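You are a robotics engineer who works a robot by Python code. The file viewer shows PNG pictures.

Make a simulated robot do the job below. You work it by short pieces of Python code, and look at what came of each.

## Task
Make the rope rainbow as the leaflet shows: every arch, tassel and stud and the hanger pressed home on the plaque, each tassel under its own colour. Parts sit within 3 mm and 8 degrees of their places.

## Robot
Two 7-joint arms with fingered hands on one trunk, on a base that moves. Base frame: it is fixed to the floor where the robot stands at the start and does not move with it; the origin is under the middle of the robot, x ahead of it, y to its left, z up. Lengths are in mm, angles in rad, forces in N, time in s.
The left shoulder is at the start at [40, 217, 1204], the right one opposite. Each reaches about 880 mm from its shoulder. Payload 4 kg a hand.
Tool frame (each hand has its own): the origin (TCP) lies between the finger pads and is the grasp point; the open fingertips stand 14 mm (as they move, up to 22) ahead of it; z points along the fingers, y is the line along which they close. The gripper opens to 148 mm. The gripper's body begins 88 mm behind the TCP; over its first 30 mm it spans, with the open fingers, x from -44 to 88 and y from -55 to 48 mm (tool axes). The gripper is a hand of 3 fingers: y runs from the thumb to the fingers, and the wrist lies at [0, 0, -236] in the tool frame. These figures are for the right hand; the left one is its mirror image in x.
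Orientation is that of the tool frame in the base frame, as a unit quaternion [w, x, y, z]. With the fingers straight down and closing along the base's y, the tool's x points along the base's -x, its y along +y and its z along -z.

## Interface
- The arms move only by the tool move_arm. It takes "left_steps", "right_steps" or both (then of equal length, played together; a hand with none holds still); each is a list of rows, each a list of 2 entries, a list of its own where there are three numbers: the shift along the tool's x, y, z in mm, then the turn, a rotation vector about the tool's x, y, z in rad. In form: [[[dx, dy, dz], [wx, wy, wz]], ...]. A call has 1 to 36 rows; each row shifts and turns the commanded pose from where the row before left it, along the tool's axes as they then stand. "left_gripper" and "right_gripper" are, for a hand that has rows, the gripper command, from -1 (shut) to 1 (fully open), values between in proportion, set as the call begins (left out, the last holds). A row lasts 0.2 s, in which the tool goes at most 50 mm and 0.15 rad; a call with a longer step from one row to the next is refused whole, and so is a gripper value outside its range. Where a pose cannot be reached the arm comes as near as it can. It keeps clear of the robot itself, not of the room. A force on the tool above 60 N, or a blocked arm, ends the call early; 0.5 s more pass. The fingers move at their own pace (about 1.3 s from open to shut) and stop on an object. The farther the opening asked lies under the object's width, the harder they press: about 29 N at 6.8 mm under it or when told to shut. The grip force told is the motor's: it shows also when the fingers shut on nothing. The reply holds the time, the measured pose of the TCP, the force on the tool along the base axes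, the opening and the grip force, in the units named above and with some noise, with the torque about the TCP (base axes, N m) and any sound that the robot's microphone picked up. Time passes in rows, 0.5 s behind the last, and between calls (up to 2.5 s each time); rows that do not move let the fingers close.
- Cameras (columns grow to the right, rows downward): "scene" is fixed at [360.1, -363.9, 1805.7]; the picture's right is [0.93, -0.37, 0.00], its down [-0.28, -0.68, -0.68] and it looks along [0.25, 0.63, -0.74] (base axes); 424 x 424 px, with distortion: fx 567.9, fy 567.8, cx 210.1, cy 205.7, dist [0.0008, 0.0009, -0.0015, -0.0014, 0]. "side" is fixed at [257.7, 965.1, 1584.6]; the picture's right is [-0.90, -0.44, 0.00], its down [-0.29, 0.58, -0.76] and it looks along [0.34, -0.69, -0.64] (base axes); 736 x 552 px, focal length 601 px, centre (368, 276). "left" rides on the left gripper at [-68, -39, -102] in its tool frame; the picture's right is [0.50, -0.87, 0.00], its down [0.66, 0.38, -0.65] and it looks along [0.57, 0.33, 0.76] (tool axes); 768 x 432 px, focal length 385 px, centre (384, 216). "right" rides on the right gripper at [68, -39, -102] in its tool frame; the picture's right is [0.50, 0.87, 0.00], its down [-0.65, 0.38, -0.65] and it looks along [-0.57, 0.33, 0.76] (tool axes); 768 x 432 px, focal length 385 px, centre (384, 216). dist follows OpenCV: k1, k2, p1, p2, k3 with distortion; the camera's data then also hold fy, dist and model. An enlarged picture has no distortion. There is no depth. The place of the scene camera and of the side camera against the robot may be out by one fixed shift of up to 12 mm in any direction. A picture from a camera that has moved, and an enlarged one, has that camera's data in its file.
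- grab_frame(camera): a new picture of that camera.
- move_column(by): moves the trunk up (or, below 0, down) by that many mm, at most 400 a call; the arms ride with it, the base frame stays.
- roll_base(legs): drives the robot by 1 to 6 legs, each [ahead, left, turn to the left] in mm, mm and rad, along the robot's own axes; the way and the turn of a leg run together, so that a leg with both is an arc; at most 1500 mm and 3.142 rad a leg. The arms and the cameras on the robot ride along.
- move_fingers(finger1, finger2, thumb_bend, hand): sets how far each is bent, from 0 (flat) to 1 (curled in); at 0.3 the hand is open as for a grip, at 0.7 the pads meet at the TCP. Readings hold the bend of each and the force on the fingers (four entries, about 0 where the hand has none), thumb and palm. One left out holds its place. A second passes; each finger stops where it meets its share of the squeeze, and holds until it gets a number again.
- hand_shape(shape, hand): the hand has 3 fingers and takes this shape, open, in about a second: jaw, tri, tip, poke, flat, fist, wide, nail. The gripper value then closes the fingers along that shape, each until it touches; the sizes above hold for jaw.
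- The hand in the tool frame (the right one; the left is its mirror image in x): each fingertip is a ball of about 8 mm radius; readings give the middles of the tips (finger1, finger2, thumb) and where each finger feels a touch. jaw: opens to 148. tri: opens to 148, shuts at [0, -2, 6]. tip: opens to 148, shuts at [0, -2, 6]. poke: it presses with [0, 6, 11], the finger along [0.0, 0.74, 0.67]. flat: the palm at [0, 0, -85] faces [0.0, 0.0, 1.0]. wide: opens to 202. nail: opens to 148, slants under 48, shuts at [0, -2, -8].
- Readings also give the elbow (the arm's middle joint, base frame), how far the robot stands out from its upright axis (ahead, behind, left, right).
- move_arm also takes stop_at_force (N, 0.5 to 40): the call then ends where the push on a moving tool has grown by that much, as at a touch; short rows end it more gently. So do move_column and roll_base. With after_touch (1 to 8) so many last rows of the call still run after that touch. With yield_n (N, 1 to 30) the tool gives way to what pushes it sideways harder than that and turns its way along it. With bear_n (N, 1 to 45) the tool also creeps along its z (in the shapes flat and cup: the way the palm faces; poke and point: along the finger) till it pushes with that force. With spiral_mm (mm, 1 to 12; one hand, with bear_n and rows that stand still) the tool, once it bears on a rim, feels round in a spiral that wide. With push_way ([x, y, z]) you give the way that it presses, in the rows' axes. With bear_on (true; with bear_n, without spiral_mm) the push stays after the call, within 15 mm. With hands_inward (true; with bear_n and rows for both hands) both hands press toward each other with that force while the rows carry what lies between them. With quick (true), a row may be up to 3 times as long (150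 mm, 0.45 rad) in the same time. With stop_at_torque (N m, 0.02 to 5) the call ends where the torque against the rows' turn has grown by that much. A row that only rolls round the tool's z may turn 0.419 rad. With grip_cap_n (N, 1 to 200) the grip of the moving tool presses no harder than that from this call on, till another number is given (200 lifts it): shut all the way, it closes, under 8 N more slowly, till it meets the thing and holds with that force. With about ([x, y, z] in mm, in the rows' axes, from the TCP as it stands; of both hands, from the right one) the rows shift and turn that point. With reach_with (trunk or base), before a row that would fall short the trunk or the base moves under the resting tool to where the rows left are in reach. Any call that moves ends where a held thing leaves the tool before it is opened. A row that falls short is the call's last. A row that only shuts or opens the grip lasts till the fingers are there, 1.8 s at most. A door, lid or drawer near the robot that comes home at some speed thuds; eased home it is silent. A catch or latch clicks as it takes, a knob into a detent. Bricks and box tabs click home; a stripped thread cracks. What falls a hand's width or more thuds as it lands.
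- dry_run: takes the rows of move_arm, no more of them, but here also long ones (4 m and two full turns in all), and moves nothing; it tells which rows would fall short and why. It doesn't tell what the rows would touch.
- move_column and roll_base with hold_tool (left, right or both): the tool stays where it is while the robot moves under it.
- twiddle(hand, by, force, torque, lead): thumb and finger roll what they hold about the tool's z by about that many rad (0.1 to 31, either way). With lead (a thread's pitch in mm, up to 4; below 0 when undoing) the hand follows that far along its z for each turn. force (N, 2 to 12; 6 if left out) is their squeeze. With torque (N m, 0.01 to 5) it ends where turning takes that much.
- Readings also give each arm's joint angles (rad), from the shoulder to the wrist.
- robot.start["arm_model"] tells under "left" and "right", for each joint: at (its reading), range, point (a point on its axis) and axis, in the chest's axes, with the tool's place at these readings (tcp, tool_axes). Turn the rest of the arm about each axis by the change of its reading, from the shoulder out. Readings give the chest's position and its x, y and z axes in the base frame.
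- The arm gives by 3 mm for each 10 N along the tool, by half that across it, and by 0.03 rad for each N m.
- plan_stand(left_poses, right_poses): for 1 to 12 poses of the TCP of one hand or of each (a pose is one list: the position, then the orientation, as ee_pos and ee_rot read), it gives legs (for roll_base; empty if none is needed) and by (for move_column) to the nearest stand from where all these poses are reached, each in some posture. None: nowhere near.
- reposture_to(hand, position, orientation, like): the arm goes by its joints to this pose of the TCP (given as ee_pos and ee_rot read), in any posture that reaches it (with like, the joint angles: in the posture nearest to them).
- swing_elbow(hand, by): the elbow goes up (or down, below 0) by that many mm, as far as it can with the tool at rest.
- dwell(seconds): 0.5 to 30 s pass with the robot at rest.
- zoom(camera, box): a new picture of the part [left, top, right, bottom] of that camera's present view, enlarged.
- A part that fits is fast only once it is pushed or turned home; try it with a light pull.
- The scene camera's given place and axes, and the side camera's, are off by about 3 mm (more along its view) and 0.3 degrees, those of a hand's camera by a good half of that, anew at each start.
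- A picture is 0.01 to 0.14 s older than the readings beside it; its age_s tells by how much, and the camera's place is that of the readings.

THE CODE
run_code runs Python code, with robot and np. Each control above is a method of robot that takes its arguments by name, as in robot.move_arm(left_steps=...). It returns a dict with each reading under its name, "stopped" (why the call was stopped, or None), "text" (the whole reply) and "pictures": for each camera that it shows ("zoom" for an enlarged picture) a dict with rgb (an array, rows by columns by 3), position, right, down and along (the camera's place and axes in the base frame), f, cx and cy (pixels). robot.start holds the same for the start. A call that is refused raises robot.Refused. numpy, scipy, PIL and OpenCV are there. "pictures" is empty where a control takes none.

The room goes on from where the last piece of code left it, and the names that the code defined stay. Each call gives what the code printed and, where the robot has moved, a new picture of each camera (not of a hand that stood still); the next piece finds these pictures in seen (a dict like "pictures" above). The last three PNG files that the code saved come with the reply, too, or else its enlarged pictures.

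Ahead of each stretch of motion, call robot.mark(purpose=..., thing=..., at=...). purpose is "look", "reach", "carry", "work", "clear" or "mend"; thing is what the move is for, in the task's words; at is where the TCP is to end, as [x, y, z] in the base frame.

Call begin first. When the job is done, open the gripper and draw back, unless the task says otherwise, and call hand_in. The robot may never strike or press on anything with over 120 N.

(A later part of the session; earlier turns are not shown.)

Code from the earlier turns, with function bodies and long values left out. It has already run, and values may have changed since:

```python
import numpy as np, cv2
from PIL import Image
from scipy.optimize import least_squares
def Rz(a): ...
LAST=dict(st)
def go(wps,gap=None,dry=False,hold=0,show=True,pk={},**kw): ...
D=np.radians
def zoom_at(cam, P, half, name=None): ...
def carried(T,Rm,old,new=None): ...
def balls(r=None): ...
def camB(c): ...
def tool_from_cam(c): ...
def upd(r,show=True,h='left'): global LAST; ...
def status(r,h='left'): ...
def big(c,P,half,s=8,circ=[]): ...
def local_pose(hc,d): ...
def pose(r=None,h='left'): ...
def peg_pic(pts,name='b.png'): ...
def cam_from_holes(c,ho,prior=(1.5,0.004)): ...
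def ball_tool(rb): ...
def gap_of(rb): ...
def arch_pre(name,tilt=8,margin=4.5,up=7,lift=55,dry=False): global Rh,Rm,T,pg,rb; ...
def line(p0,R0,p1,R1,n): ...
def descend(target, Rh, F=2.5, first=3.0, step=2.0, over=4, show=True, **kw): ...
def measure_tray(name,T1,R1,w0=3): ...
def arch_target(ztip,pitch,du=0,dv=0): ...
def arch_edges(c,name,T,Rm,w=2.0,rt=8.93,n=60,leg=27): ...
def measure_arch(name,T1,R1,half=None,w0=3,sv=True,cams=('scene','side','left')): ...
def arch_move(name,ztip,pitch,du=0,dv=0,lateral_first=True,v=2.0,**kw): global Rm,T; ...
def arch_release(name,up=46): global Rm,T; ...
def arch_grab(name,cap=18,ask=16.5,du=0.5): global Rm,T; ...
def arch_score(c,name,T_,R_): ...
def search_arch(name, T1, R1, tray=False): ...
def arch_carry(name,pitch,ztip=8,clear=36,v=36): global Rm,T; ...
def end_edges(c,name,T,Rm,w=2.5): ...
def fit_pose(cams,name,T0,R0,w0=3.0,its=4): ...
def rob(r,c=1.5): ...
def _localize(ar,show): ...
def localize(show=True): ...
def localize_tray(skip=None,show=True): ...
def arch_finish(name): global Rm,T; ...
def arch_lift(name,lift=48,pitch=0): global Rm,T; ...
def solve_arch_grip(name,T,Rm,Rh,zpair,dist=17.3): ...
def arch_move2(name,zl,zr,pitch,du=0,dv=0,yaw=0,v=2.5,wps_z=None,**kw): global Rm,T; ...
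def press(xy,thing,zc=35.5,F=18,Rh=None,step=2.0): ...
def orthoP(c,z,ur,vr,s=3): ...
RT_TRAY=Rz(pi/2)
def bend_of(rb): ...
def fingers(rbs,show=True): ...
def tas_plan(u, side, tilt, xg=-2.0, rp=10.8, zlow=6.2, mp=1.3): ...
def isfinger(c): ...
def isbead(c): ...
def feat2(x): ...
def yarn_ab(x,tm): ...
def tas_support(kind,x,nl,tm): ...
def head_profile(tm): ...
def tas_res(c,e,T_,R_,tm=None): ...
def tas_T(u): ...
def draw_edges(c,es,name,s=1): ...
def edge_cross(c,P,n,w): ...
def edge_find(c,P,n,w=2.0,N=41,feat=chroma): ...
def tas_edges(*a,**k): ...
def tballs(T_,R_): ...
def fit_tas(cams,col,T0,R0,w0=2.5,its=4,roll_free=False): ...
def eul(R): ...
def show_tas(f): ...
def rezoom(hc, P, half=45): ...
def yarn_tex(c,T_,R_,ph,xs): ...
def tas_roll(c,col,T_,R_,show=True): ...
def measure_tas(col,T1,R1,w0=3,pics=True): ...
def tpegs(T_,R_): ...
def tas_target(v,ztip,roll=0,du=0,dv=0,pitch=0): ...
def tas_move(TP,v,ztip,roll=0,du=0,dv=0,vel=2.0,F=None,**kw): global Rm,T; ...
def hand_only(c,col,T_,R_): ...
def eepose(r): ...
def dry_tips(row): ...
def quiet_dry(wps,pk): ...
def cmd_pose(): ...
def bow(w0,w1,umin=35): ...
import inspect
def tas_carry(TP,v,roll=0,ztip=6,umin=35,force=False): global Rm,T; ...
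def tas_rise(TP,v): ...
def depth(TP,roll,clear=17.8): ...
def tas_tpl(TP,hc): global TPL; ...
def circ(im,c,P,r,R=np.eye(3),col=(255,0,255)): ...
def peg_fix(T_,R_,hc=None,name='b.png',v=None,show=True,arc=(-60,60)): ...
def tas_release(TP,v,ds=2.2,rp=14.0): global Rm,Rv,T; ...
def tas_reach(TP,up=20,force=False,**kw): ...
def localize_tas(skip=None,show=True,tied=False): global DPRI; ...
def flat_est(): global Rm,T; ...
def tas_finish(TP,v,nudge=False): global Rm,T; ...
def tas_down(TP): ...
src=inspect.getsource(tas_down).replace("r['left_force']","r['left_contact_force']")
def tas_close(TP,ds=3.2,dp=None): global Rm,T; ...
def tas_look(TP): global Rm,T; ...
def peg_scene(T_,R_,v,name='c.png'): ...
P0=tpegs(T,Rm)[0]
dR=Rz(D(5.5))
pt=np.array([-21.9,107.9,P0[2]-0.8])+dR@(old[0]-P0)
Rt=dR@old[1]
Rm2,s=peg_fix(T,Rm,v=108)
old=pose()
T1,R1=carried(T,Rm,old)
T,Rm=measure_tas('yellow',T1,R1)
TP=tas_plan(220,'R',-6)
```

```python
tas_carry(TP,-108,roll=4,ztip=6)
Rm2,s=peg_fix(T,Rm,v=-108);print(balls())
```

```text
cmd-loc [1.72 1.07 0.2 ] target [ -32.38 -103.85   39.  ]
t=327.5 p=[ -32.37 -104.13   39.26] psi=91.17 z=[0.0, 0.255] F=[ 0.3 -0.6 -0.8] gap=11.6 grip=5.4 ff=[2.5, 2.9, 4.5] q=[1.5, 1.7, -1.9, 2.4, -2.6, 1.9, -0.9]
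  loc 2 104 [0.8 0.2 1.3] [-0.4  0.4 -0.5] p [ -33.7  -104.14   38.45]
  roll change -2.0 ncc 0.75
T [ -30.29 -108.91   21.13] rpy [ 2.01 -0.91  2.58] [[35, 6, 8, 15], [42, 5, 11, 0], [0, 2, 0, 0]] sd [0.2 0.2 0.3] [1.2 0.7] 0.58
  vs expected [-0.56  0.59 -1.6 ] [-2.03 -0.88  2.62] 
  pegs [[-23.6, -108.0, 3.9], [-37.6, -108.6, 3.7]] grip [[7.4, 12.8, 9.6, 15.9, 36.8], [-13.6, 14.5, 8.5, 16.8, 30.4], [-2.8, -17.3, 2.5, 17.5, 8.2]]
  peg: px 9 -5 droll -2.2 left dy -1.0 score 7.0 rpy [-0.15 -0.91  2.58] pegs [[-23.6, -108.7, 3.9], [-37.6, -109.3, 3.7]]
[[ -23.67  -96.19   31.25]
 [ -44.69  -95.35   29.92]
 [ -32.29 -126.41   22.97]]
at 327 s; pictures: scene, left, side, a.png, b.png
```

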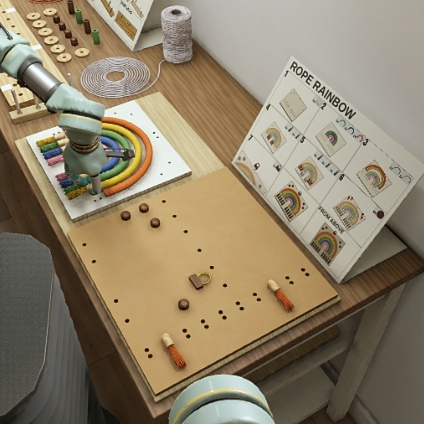

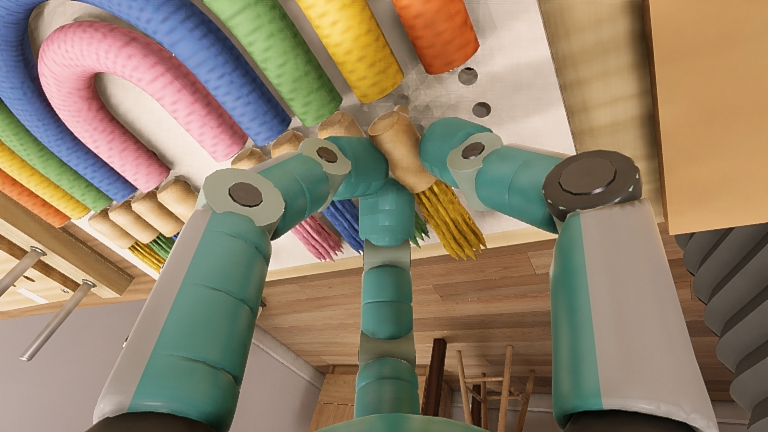

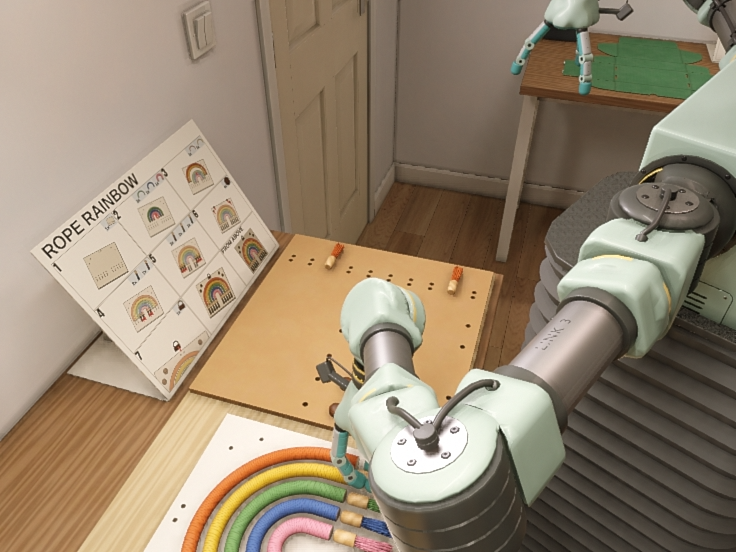

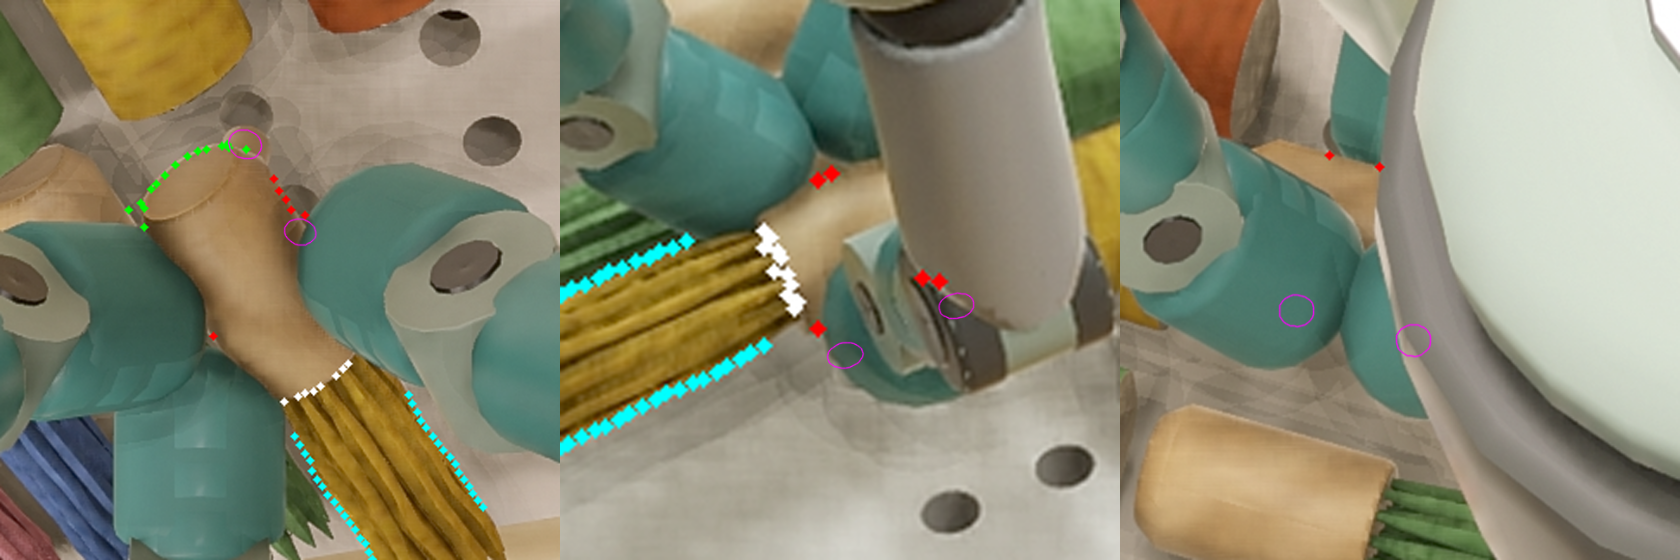

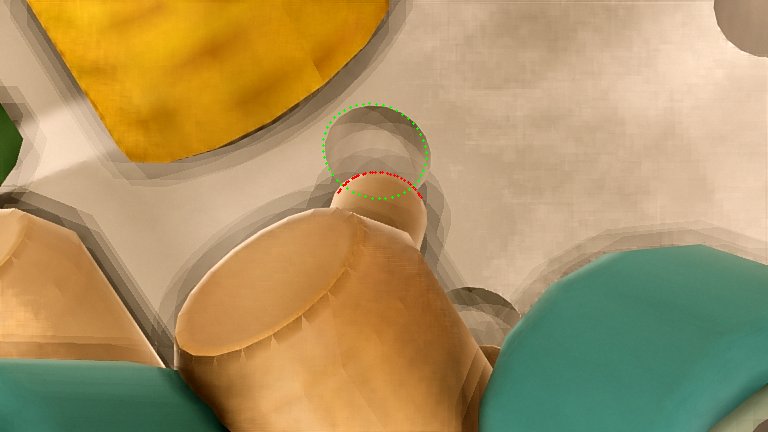

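```python
Rm=Rm2
tas_move(TP,-108,-5.8,roll=0.3,dv=0.0,F=3,vel=2.0);print(balls())
if tpegs(T,Rm)[:,2].max()<-3.5 and not LAST['stopped']:
    tas_release(TP,-108,ds=2.5,rp=13.3)
    if T[2]<10 and abs(T[1]+108)<1.8: tas_finish(TP,-108)
else: Rm2,s=peg_fix(T,Rm,v=-108);peg_scene(T,Rm2,-108)
```

```text
move [ 2.38  0.83 -9.54] [ 0.43  0.92 -2.58]
t=329.1 p=[ -31.27 -104.65   29.4 ] psi=88.25 z=[-0.004, 0.265] F=[ 0.1 -0.3  0. ] gap=11.6 grip=5.6 ff=[3.1, 2.9, 4.3] q=[1.5, 1.6, -1.9, 2.4, -2.6, 1.8, -0.9]
  loc 1 96 [-0.2  0.3  1.3] [-0.1 -0.   0.8] p [ -32.1  -103.74   28.85]
  roll change 2.0 ncc 0.7
T [ -29.58 -107.71   10.31] rpy [2.47 1.77 1.98] [[35, 5, 11, 14], [43, 5, 12, 0]] sd [0.3 0.3 0.5] [1.7 1.2] 0.47
  vs expected [-0.38  0.78 -1.12] [2.04 1.68 2.12] 
  pegs [[-23.7, -106.8, -7.2], [-37.7, -107.2, -6.7]] grip [[8.0, 11.5, 11.2, 16.0, 44.4], [-13.1, 14.2, 9.3, 17.0, 33.1], [-3.1, -17.9, 3.5, 18.3, 11.0]]
[[ -21.63  -96.47   21.77]
 [ -42.81  -94.35   20.59]
 [ -32.01 -125.88   13.13]]
t=330.0 p=[ -31.31 -105.06   29.38] psi=88.21 z=[-0.004, 0.264] F=[-0.1  0.3  0.3] gap=17.4 grip=0.0 ff=[0.0, 0.1, 0.1] q=[1.5, 1.6, -1.9, 2.4, -2.6, 1.8, -0.9]
[[-9.4, 5.9, 5.4], [9.4, 5.6, 5.5], [0.1, -24.4, 6.1]]
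  loc 1 96 [-0.4 -0.1  1.4] [-0.7  0.6 -1.7] p [ -31.89 -104.06   28.5 ]
  roll change 1.0 ncc 0.69
T [ -29.21 -107.14    5.93] rpy [2.31 4.59 2.76] [[40, 18, 11, 15], [44, 12, 13, 0], [0, 1, 0, 0]] sd [0.3 0.2 0.4] [1.3 0.9] 0.46
  vs expected [-0.17  0.71 -3.33] [1.02 3.71 1.76] 
  pegs [[-24.3, -106.2, -11.8], [-38.2, -106.9, -10.7]] grip [[9.0, 12.6, 16.1, 20.5, 52.1], [-15.4, 14.1, 14.2, 20.0, 45.3], [-5.1, -20.6, 6.4, 21.6, 17.3]]
t=332.3 p=[ -29.72 -104.77   41.54] psi=89.92 z=[0.003, -0.0] F=[-0.2  0.5 -0.6] gap=17.1 grip=0.1 ff=[0.0, 0.0, 0.1] q=[1.5, 1.8, -1.9, 2.3, -2.3, 1.6, -1.1]
  loc 1 152 [0.3 0.4 0.5] [-0.2 -1.1  1.4] p [ -30.35 -104.64   41.42]
  roll change 0.5 ncc 0.87
T [ -28.73 -108.35    7.95] rpy [ 0.5   0.29 -0.03] [[35, 18, 11, 15], [44, 12, 13, 2], [10, 9, 0, 0]] sd [0.2 0.1 0.2] [0.5 0.3] 0.47
  vs expected [-0.23 -0.35 -0.25] [ 0.5   0.29 -0.03] 
  pegs [[-22.4, -108.2, -9.4], [-36.4, -108.2, -9.3]] grip [[10.6, 11.4, 24.5, 27.1, 65.0], [-14.0, 11.2, 24.3, 26.7, 65.2], [-1.9, -23.8, 24.1, 33.8, 45.3]]
t=334.7 p=[ -28.19 -106.79   35.63] psi=90.38 z=[0.001, -0.001] F=[0.2 0.2 1.4] gap=0.1 grip=14.7 ff=[0.1, 0.1, 0.0] q=[1.5, 1.8, -1.9, 2.3, -2.3, 1.5, -1.1]
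   >> heard: snap
   >> stopped in row 10 (left hand): the force on the tool changed by as much as was asked; the commanded pose now lies on the row's line, as far along as the tool got
SNAP True
at 335 s; pictures: scene, left, side, a.png
```

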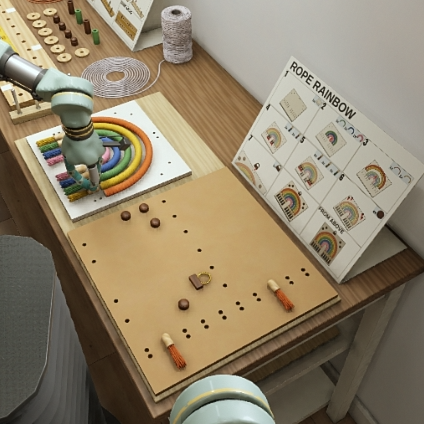

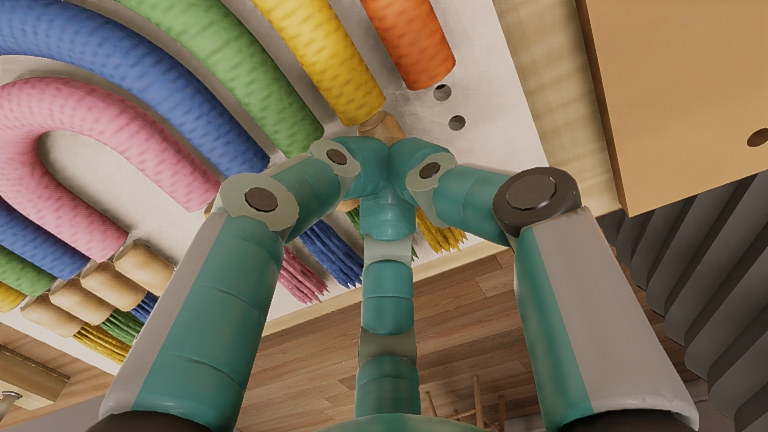

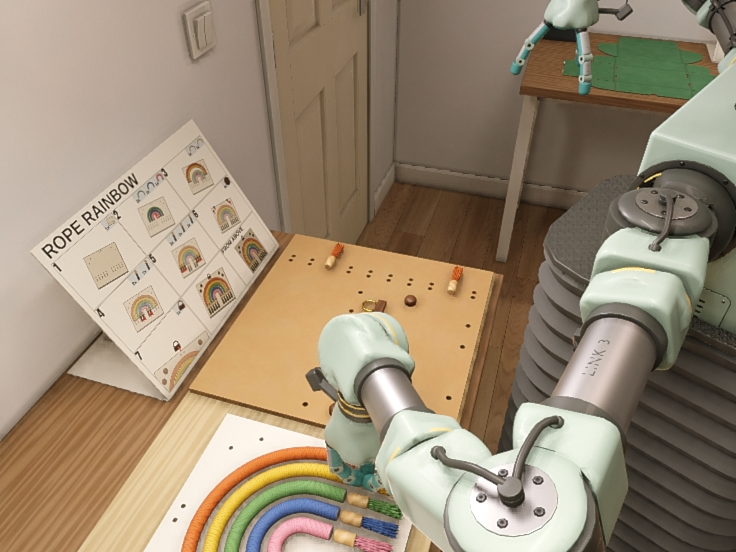

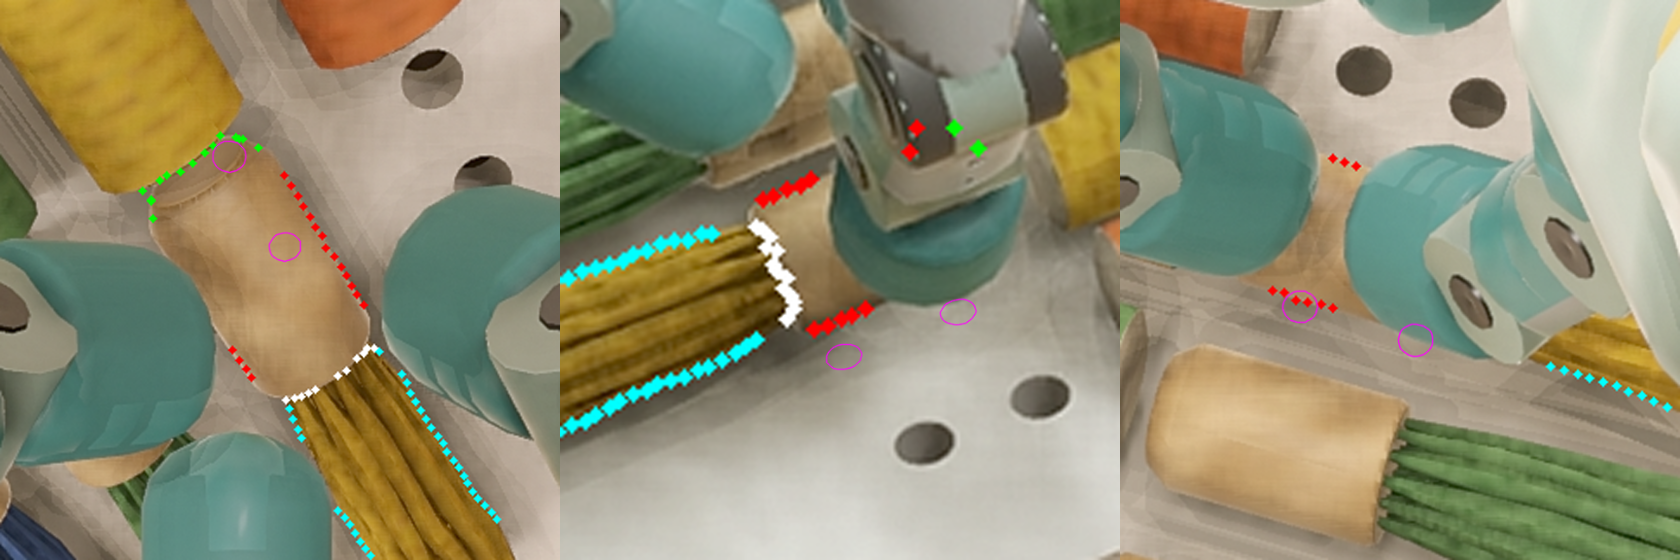

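```python
exec(src.replace('end+[0,0,1.0]','end+[0,0,1.4]'))
exec(inspect.getsource(tas_reach).replace('grip_cap_n=9',"grip_cap_n=(14 if TP['side']=='L' else 9)"))
TP=tas_plan(-60,'L',-5.5)
if tas_reach(TP):
    if tas_down(TP): tas_close(TP,ds=3.6)
```

```text
t=340.8 p=[ -46.77 -538.18   38.73] psi=-120.08 z=[0.094, -0.006] F=[ 0.6 -0.1  0.2] gap=17.1 grip=0.0 ff=[0.0, 0.0, 0.0] q=[1.3, 0.4, -1.5, 2.2, -2.6, 2.1, 2.5]
[[-23.9, 14.2, 5.2], [7.8, 5.1, 6.3], [-0.1, -7.6, 5.9]] [0.6, 0.69, 0.7]
  loc 63 [-0.6 -1.  -0.4] [ 0.5  0.1 -0.6] p [ -47.76 -537.59   38.3 ]
  err [ 1.57  0.91 -0.21] [[-1.4, 17.9, 21.9, 28.3, 50.7], [-12.3, -19.0, 24.3, 30.8, 52.0], [8.3, -18.5, 24.5, 30.7, 53.0]]
T [ -59.85 -536.61    4.86] rpy [-0.   -1.28 90.04] [[33, 21, 7, 15], [44, 15, 16, 5]] sd [0.1 0.1 0.3] [1.1 0.4] 0.55
t=344.8 p=[ -48.5  -537.31   18.79] psi=-119.58 z=[0.097, 0.005] F=[ 0.  -0.4  0. ] gap=19.3 grip=0.8 ff=[0.2, 0.0, 0.0] q=[1.3, 0.4, -1.6, 2.1, -2.7, 2.1, 2.5]
   >> a touch in row 11; it went on from row 12
  loc 96 [-0.7 -0.5 -0.3] [-0.2 -0.2 -0.6] p [ -49.42 -537.19   18.64]
[[-0.7, 19.9, 0.3, 19.9, 0.8], [-10.8, -18.2, 5.1, 18.9, 15.8], [8.9, -16.8, 5.0, 17.5, 16.6]] [[-22.3, 17.5, 16.3], None, None]
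t=346.0 p=[ -48.2  -537.12   19.11] psi=-119.56 z=[0.097, 0.005] F=[-0.1 -0.2  0.5] gap=13.2 grip=7.1 ff=[6.6, 3.6, 4.3] q=[1.3, 0.4, -1.6, 2.1, -2.7, 2.1, 2.5]
[[-20.3, 11.7, 7.5], [8.0, 3.8, 5.8], [0.0, -8.3, 6.9]] [0.61, 0.69, 0.7] [[-15.3, 8.8, 7.7], [3.2, 5.6, 8.9], [-4.7, -5.0, 8.4]]
  loc 0 [-0.6 -1.  -0.4] [ 0.5  0.1 -0.6] p [ -49.19 -536.45   18.6 ]
  roll change 4.5 ncc 0.68
T [ -56.7  -536.74    1.53] rpy [ 4.43  7.63 89.02] [[32, 12, 16, 15], [44, 6, 13, 2]] sd [0.2 0.2 0.4] [1.5 0.5] 0.9
[[-0.6, 18.2, 2.1, 18.4, 6.6], [-10.5, -14.7, 8.2, 16.8, 29.3], [9.6, -13.3, 9.7, 16.5, 36.2]]
at 346 s; pictures: scene, left, side, c.png, a.png, b.png
```

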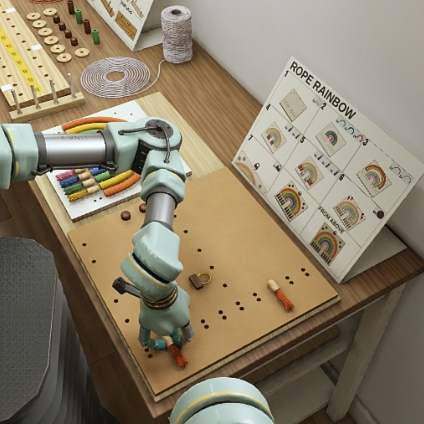

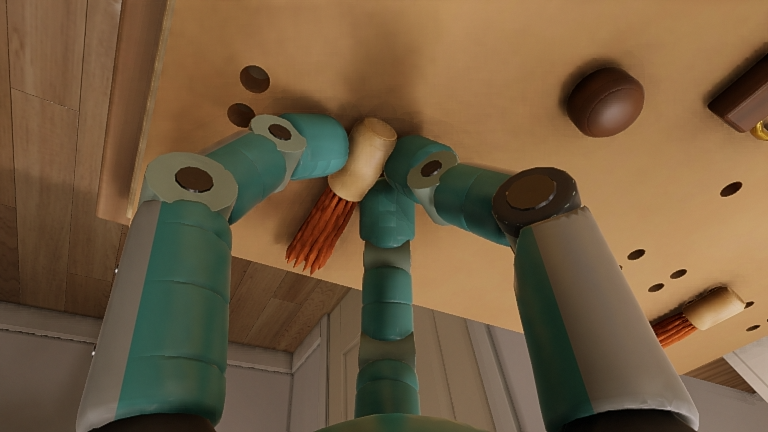

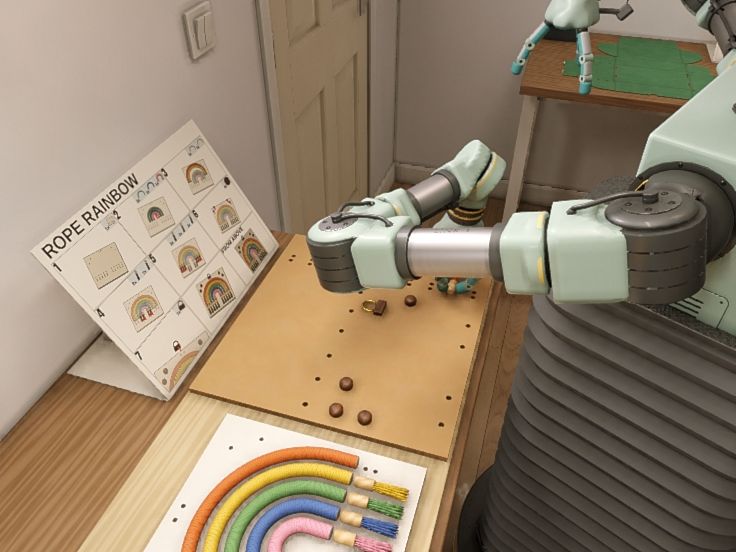

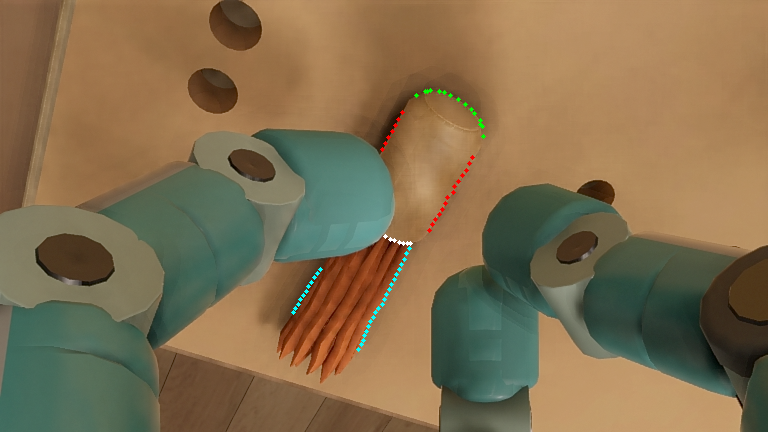

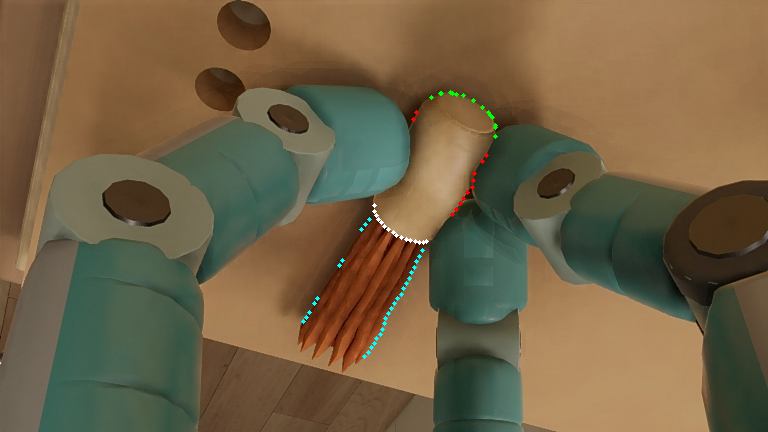

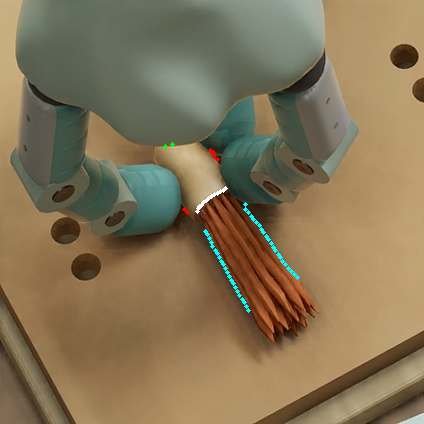

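```python
def tas_flat(TP):
    global T,Rm
    hc=localize_tas(skip=TP['u'],tied=True,show=False);hz=rezoom(hc,tas_T(TP['u'])+[0,-15,0]);x=np.zeros(3)
    po=lambda x:(tas_T(TP['u'])+[x[0],x[1],0],Rz(x[2])@RT_TRAY)
    for it in range(4):
        e=tas_edges(hz,TP['col'],*po(x),2.8 if it==0 else 1.5)
        x=least_squares(lambda x:rob(tas_res(hz,e,*po(x))/0.3),x,x_scale=[1,1,.02]).x
    T,Rm=po(x);Rm=tas_roll(hz,TP['col'],T,Rm);print(T,eul(Rm),tballs(T,Rm))
tas_flat(TP)
tas_carry(TP,134,roll=-5,ztip=6)
Rm2,s=peg_fix(T,Rm,v=134);peg_scene(T,Rm2,134);print(balls())
```

```text
roll change -1.5 ncc 0.89
[ -57.79 -534.74    4.85] [-1.5   0.   92.48] [[-1.1, 17.0, 0.7, 17.0, 2.3], [-12.5, -15.8, 4.7, 16.5, 16.5], [7.8, -15.8, 3.6, 16.2, 12.9]]
cmd-loc [ 0.02 -2.27  1.  ] target [-30.48 127.84  37.48]
t=352.1 p=[-30.48 128.54  37.23] psi=148.32 z=[-0.002, -0.154] F=[ 0.7 -0.  -0.1] gap=13.3 grip=6.5 ff=[5.9, 3.3, 3.8] q=[1.3, 2.0, -1.8, 1.5, -1.6, 1.4, -1.1]
  loc 0 80 [-1.   0.1 -1.1] [-0.3  0.5  0.4] p [-30.38 129.77  37.95]
  roll change -0.5 ncc 0.74
T [-28.84 137.29  22.14] rpy [-5.37  0.75 -2.83] [[42, 5, 14, 14], [30, 0, 0, 0]] sd [0.5 0.4 0.8] [1.2 0.5] 0.37
  vs expected [-0.51 -0.23 -1.65] [-0.52  0.57 -2.96] 
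  pegs [[-22.8, 135.4, 4.8], [-36.7, 136.1, 5.0]] grip [[-1.1, 16.7, 2.7, 17.0, 9.2], [-11.2, -15.2, 5.4, 16.1, 19.5], [8.3, -15.6, 5.6, 16.6, 19.7]]
  peg: px -13 -7 droll 3.1 left dy -0.5 score 7.0 rpy [-2.28  0.75 -2.83] pegs [[-22.7, 136.3, 4.8], [-36.7, 137.0, 5.0]]
px per mm U,V,z [[17.7, -6.1], [-6.6, -10.5], [-3.6, -14.3]] ray to hand cam [0.61 0.26 1.  ]
[[-29.02 154.29  23.37]
 [-40.68 123.29  29.16]
 [-21.2  121.9   29.13]]
at 352 s; pictures: scene, left, side, a.png, b.png, c.png
```

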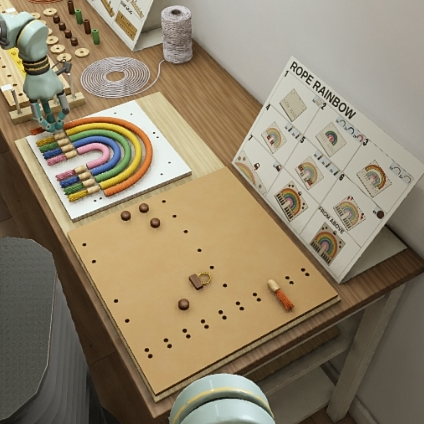

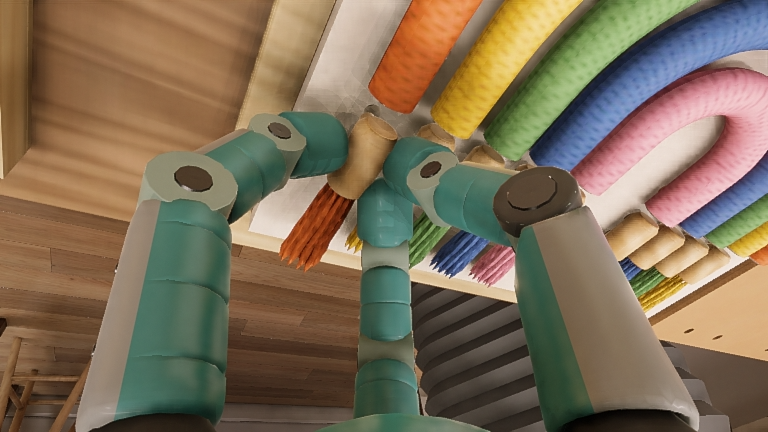

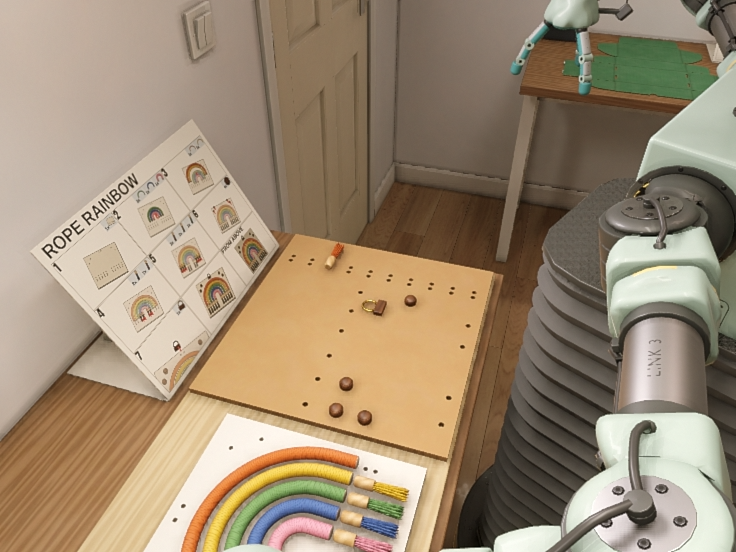

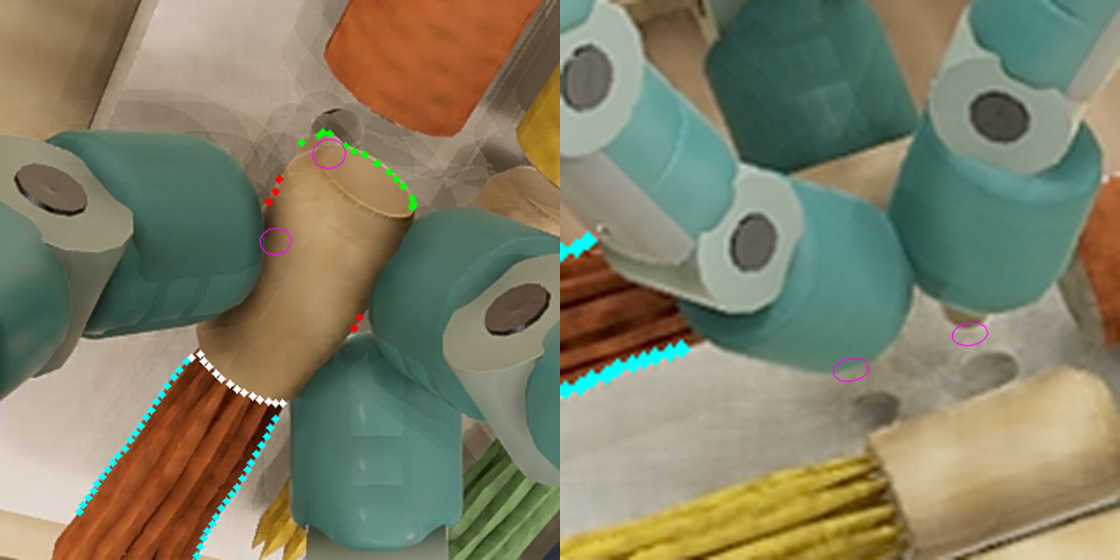

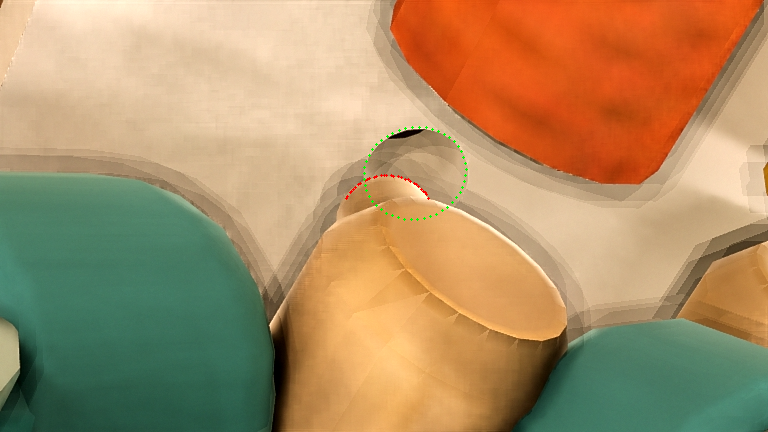

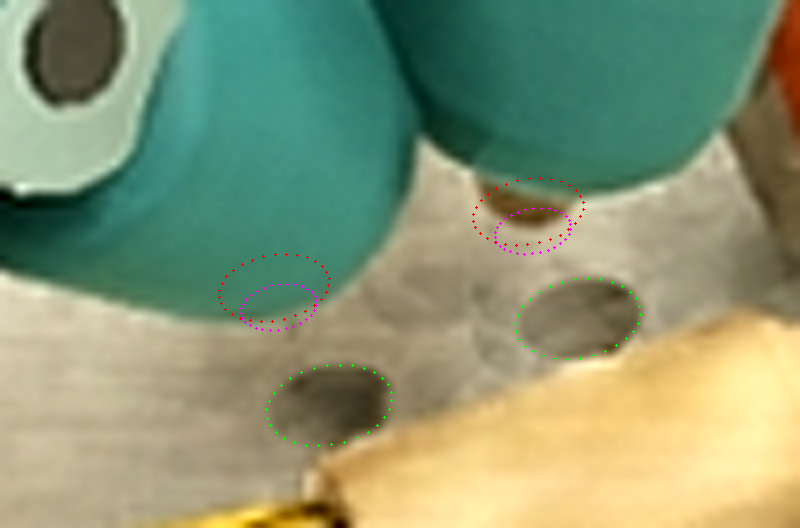

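```python
T=T+np.array([0.35,0.3,1.0]);Rm=Rm2
tas_move(TP,134,-4.2,roll=-5,dv=0.2,F=3,vel=2.0);print(balls())
if tpegs(T,Rm)[:,2].max()<-3.0 and not LAST['stopped']:
    tas_release(TP,134,ds=2.5,rp=13.3)
    if T[2]<10 and abs(T[1]-134)<1.8: tas_finish(TP,134)
else: Rm2,s=peg_fix(T,Rm,v=134);peg_scene(T,Rm2,134)
```

```text
move [ 0.28 -1.25 -9.77] [-2.74 -0.69  2.85]
t=353.6 p=[-29.58 127.59  32.28] psi=151.08 z=[0.023, -0.2] F=[-0.1 -0.2 -0.7] gap=13.0 grip=7.2 ff=[6.4, 3.9, 4.1] q=[1.3, 2.0, -1.8, 1.5, -1.6, 1.3, -1.2]
   >> stopped in row 5 (left hand): the force on the tool changed by as much as was asked; the commanded pose now lies on the row's line, as far along as the tool got
  loc 0 78 [-1.  -0.3 -0.5] [-0.2  0.1 -0.1] p [-29.63 128.76  32.23]
  roll change -2.5 ncc 0.69
T [-27.6  135.74  16.8 ] rpy [-7.43 -0.41  0.01] [[42, 4, 14, 14], [31, 0, 0, 0]] sd [0.5 0.4 0.7] [1.1 0.5] 0.22
  vs expected [ 0.21 -0.18 -0.26] [-2.5  -0.08  0.26] 
  pegs [[-21.1, 133.5, -0.3], [-35.1, 133.5, -0.4]] grip [[-1.5, 16.7, 1.8, 16.8, 6.3], [-11.8, -15.1, 4.9, 15.9, 17.8], [7.7, -15.7, 5.0, 16.4, 17.8]]
[[-29.11 152.56  16.46]
 [-39.48 121.37  23.51]
 [-19.96 120.87  23.87]]
  peg: px -18 -2 droll 4.2 left dy 6.8 score 7.0 rpy [-3.18 -0.41  0.01] pegs [[-21.1, 134.8, -0.4], [-35.1, 134.8, -0.5]]
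px per mm U,V,z [[17.7, -6.1], [-6.6, -10.5], [-3.6, -14.3]] ray to hand cam [0.57 0.26 1.  ]
at 354 s; pictures: scene, left, side, a.png, b.png, c.png
```

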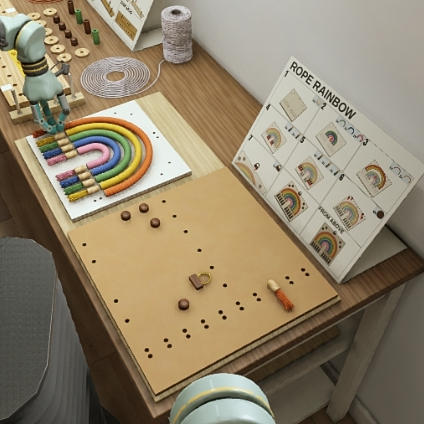

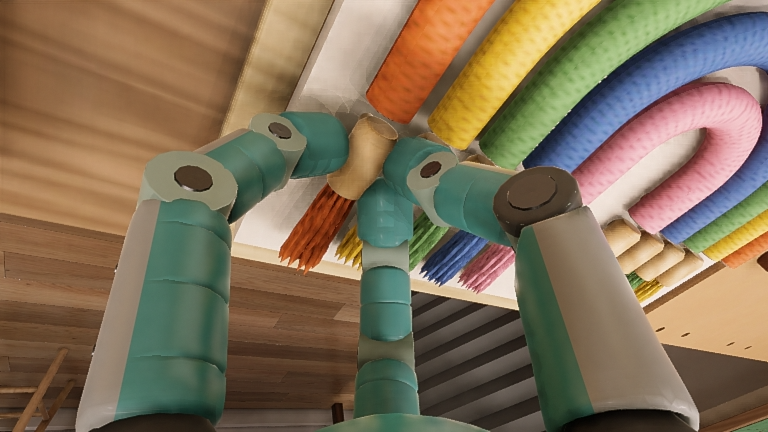

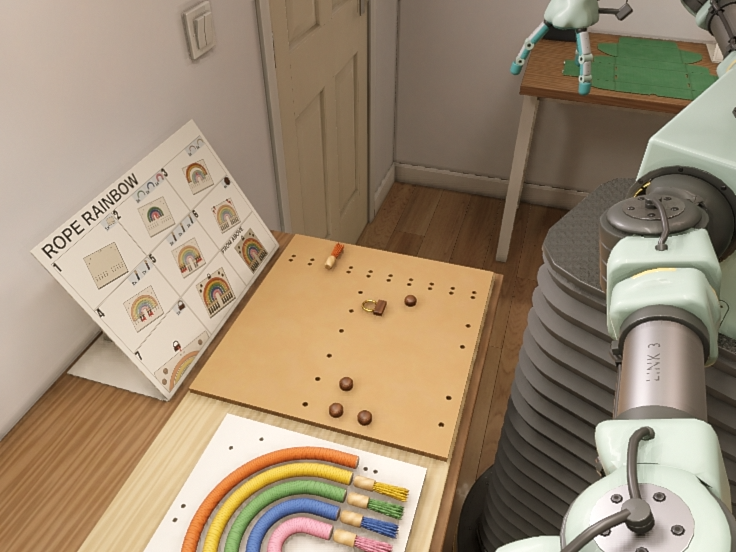

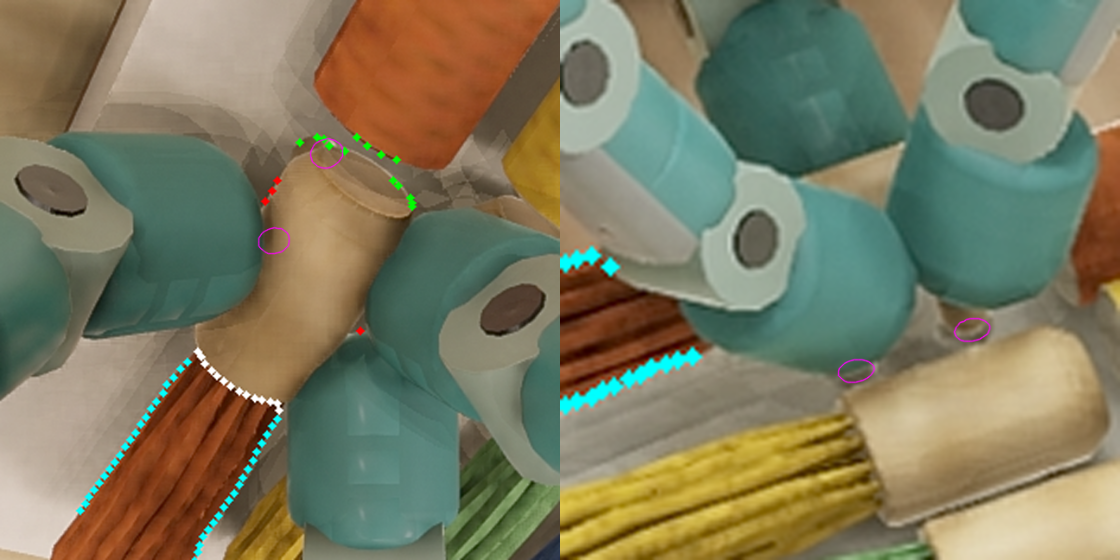

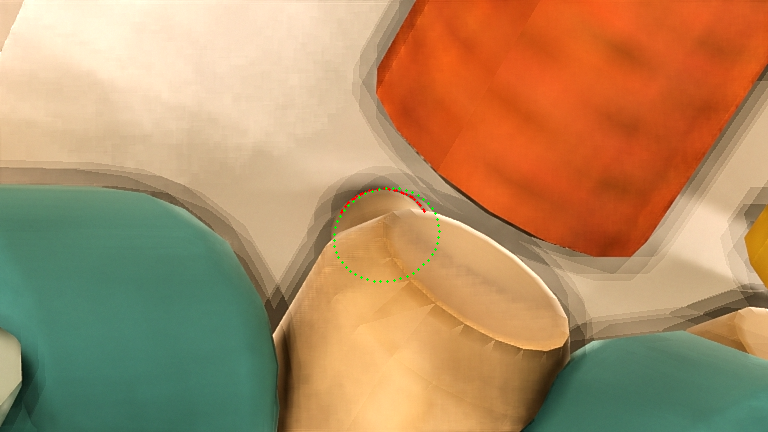

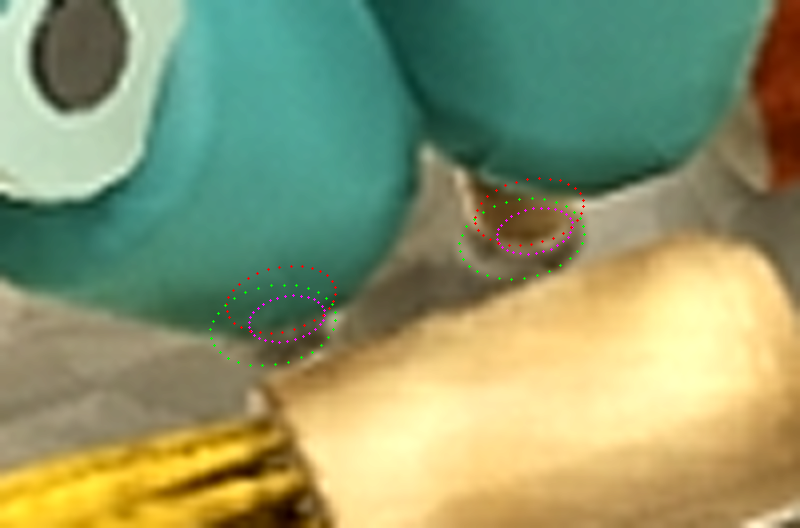

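```python
old=pose();Rm=Rm2
r=go([(old[0]+[-0.6,-0.8,-0.4],old[1]),(old[0]+[-0.6,-0.7,-4.0],old[1])],pk=dict(v=1.4,acc=5,vend=1.4,vstart=1.0,blend=0.2),stop_at_force=3.5)
localize(False);T1,R1=carried(T,Rm,old);T,Rm=measure_tas('orange',T1,R1);print(balls())
if tpegs(T,Rm)[:,2].max()<-3.0:
    tas_release(TP,134,ds=2.5,rp=13.3)
    if T[2]<10 and abs(T[1]-134)<1.8: tas_finish(TP,134)
else: Rm2,s=peg_fix(T,Rm,v=134);peg_scene(T,Rm2,134)
```

```text
t=354.8 p=[-31.06 125.55  29.01] psi=151.09 z=[0.022, -0.2] F=[-0.  -0.1  1.6] gap=12.6 grip=8.0 ff=[6.2, 3.7, 5.0] q=[1.3, 2.0, -1.8, 1.5, -1.6, 1.3, -1.1]
  loc 0 58 [-1.9 -0.9 -0.7] [ 0.1 -0.3 -0.5] p [-31.02 127.72  28.45]
  roll change -3.5 ncc 0.69
T [-28.82 134.77  13.06] rpy [-6.64 -1.6   0.15] [[42, 4, 15, 13], [30, 0, 0, 0]] sd [0.5 0.4 0.8] [1.2 0.5] 0.25
  vs expected [0.25 0.11 0.19] [-3.5  -1.28  0.13] 
  pegs [[-21.9, 132.8, -3.9], [-35.9, 132.8, -4.3]] grip [[-1.7, 16.7, 1.6, 16.8, 5.5], [-11.9, -15.1, 5.3, 16.0, 19.3], [7.6, -15.6, 5.0, 16.4, 17.8]]
[[-30.53 151.53  12.68]
 [-40.89 120.33  19.73]
 [-21.36 119.83  20.06]]
t=356.2 p=[-31.   125.84  29.11] psi=151.10 z=[0.022, -0.2] F=[0.  0.9 1.1] gap=14.3 grip=0.8 ff=[0.1, 0.0, 1.7] q=[1.3, 2.0, -1.8, 1.5, -1.6, 1.3, -1.1]
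[[-21.5, 11.8, 7.5], [8.5, 5.1, 6.4], [-0.1, -7.0, 7.2]]
  loc 0 61 [-1.9 -0.9 -0.8] [ 0.2 -0.2 -0.1] p [-30.9  128.03  28.61]
  roll change -1.5 ncc 0.72
T [-28.99 133.73   7.76] rpy [-4.82  0.12 -0.48] [[44, 10, 15, 15], [34, 0, 0, 0]] sd [0.4 0.3 0.7] [1.  0.5] 0.26
  vs expected [-0.33 -0.66 -2.87] [-1.5   0.92 -0.56] 
  pegs [[-22.6, 132.2, -9.5], [-36.6, 132.3, -9.5]] grip [[-1.5, 18.9, 6.1, 19.9, 18.0], [-13.1, -15.2, 10.9, 18.8, 35.7], [7.4, -13.6, 10.5, 17.1, 37.7]]
t=357.8 p=[-30.41 128.78  41.88] psi=149.99 z=[0.002, -0.001] F=[ 0.   0.  -0.3] gap=18.8 grip=0.1 ff=[0.0, 0.0, 0.0] q=[1.2, 2.1, -1.7, 1.7, -1.8, 1.3, -0.9]
  loc 0 117 [-1.8 -0.6 -1. ] [0.2 0.2 0.4] p [-30.29 130.88  42.23]
  roll change -4.0 ncc 0.81
T [-28.9  133.79   7.89] rpy [-4.    0.01 -0.54] [[36, 19, 15, 15], [40, 19, 9, 8]] sd [0.1 0.1 0.2] [0.4 0.3] 0.39
  vs expected [-0.4  -0.21 -0.31] [-4.    0.01 -0.54] 
  pegs [[-22.5, 132.5, -9.4], [-36.5, 132.7, -9.4]] grip [[-1.4, 24.9, 26.6, 36.4, 46.9], [-14.0, -11.9, 24.1, 26.8, 63.6], [12.9, -12.0, 24.0, 26.8, 63.4]]
t=360.4 p=[-32.02 130.91  35.42] psi=150.27 z=[0.002, -0.001] F=[-0.9 -0.5  4.6] gap=0.0 grip=13.7 ff=[0.0, 0.1, 0.0] q=[1.2, 2.0, -1.7, 1.7, -1.8, 1.3, -0.9]
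   >> heard: snap
   >> stopped in row 11 (left hand): the force on the tool changed by as much as was asked; the commanded pose now lies on the row's line, as far along as the tool got
SNAP True
at 360 s; pictures: scene, left, side, a.png
```

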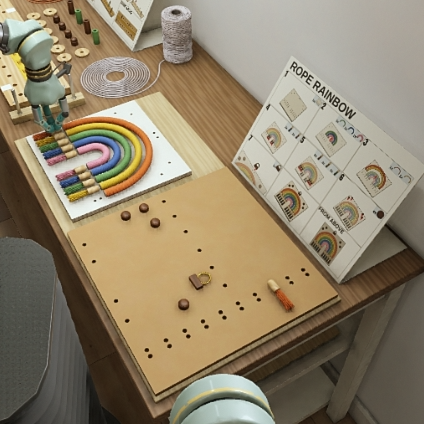

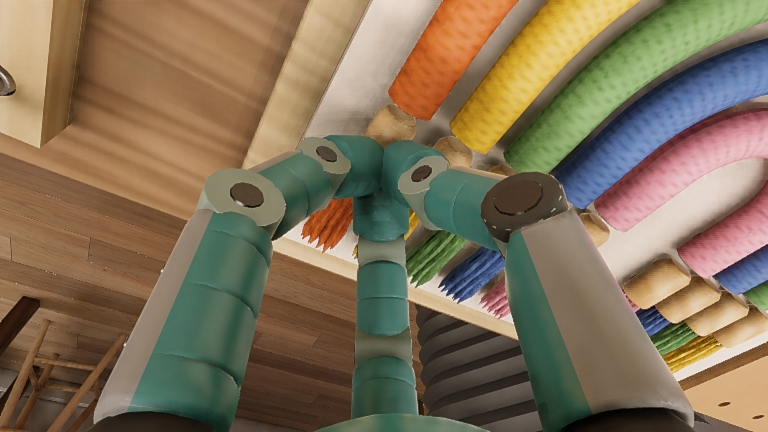

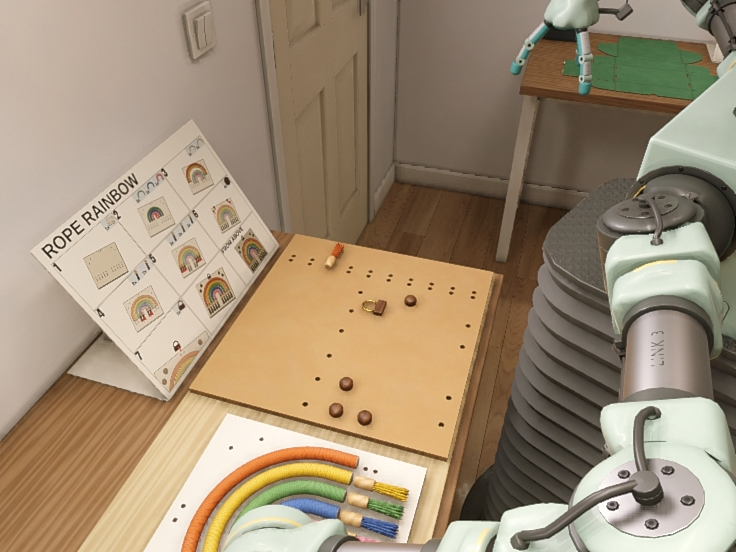

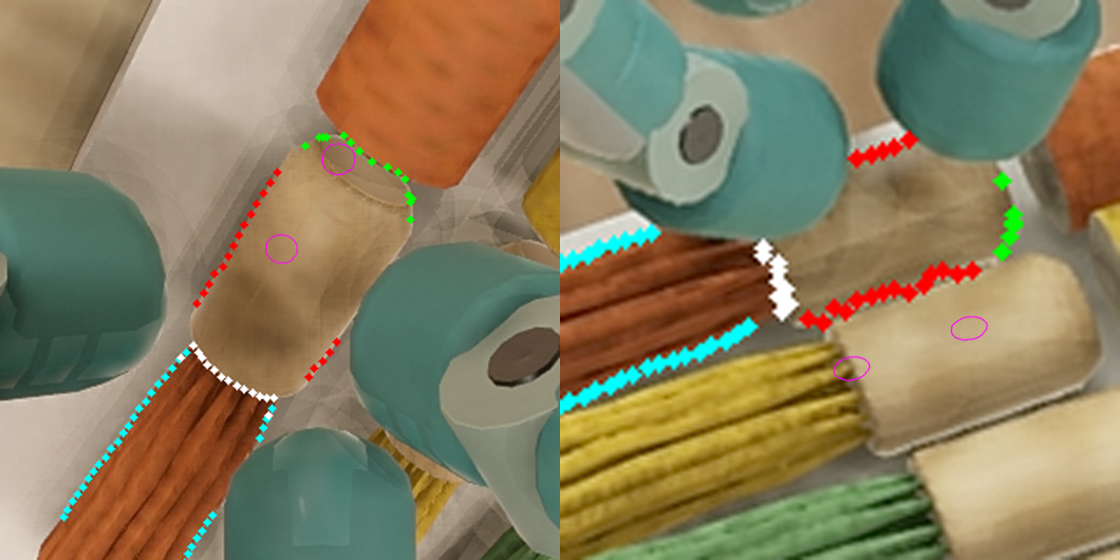

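```python
ST0=[(50,-213),(52,-265),(5,-213),(5,-481)]
ZS={}
ims=[]
for k,(u,v) in enumerate(ST0+[(60,-447)]):
    row=[]
    for cam in('scene','side'):
        c=zoom_at(cam,[u,v,3],35);ZS[k,cam]=c
        h=int(26*c['f']/((np.array([u,v,3])-c['position'])@c['along']))
        row.append(cv2.resize(big(c,np.array([u,v,3.]),h,4,[]),(330,330),interpolation=cv2.INTER_AREA))
    ims.append(np.vstack(row))
Image.fromarray(np.hstack(ims)).save('a.png')
```

```text
at 360 s; pictures: a.png
```

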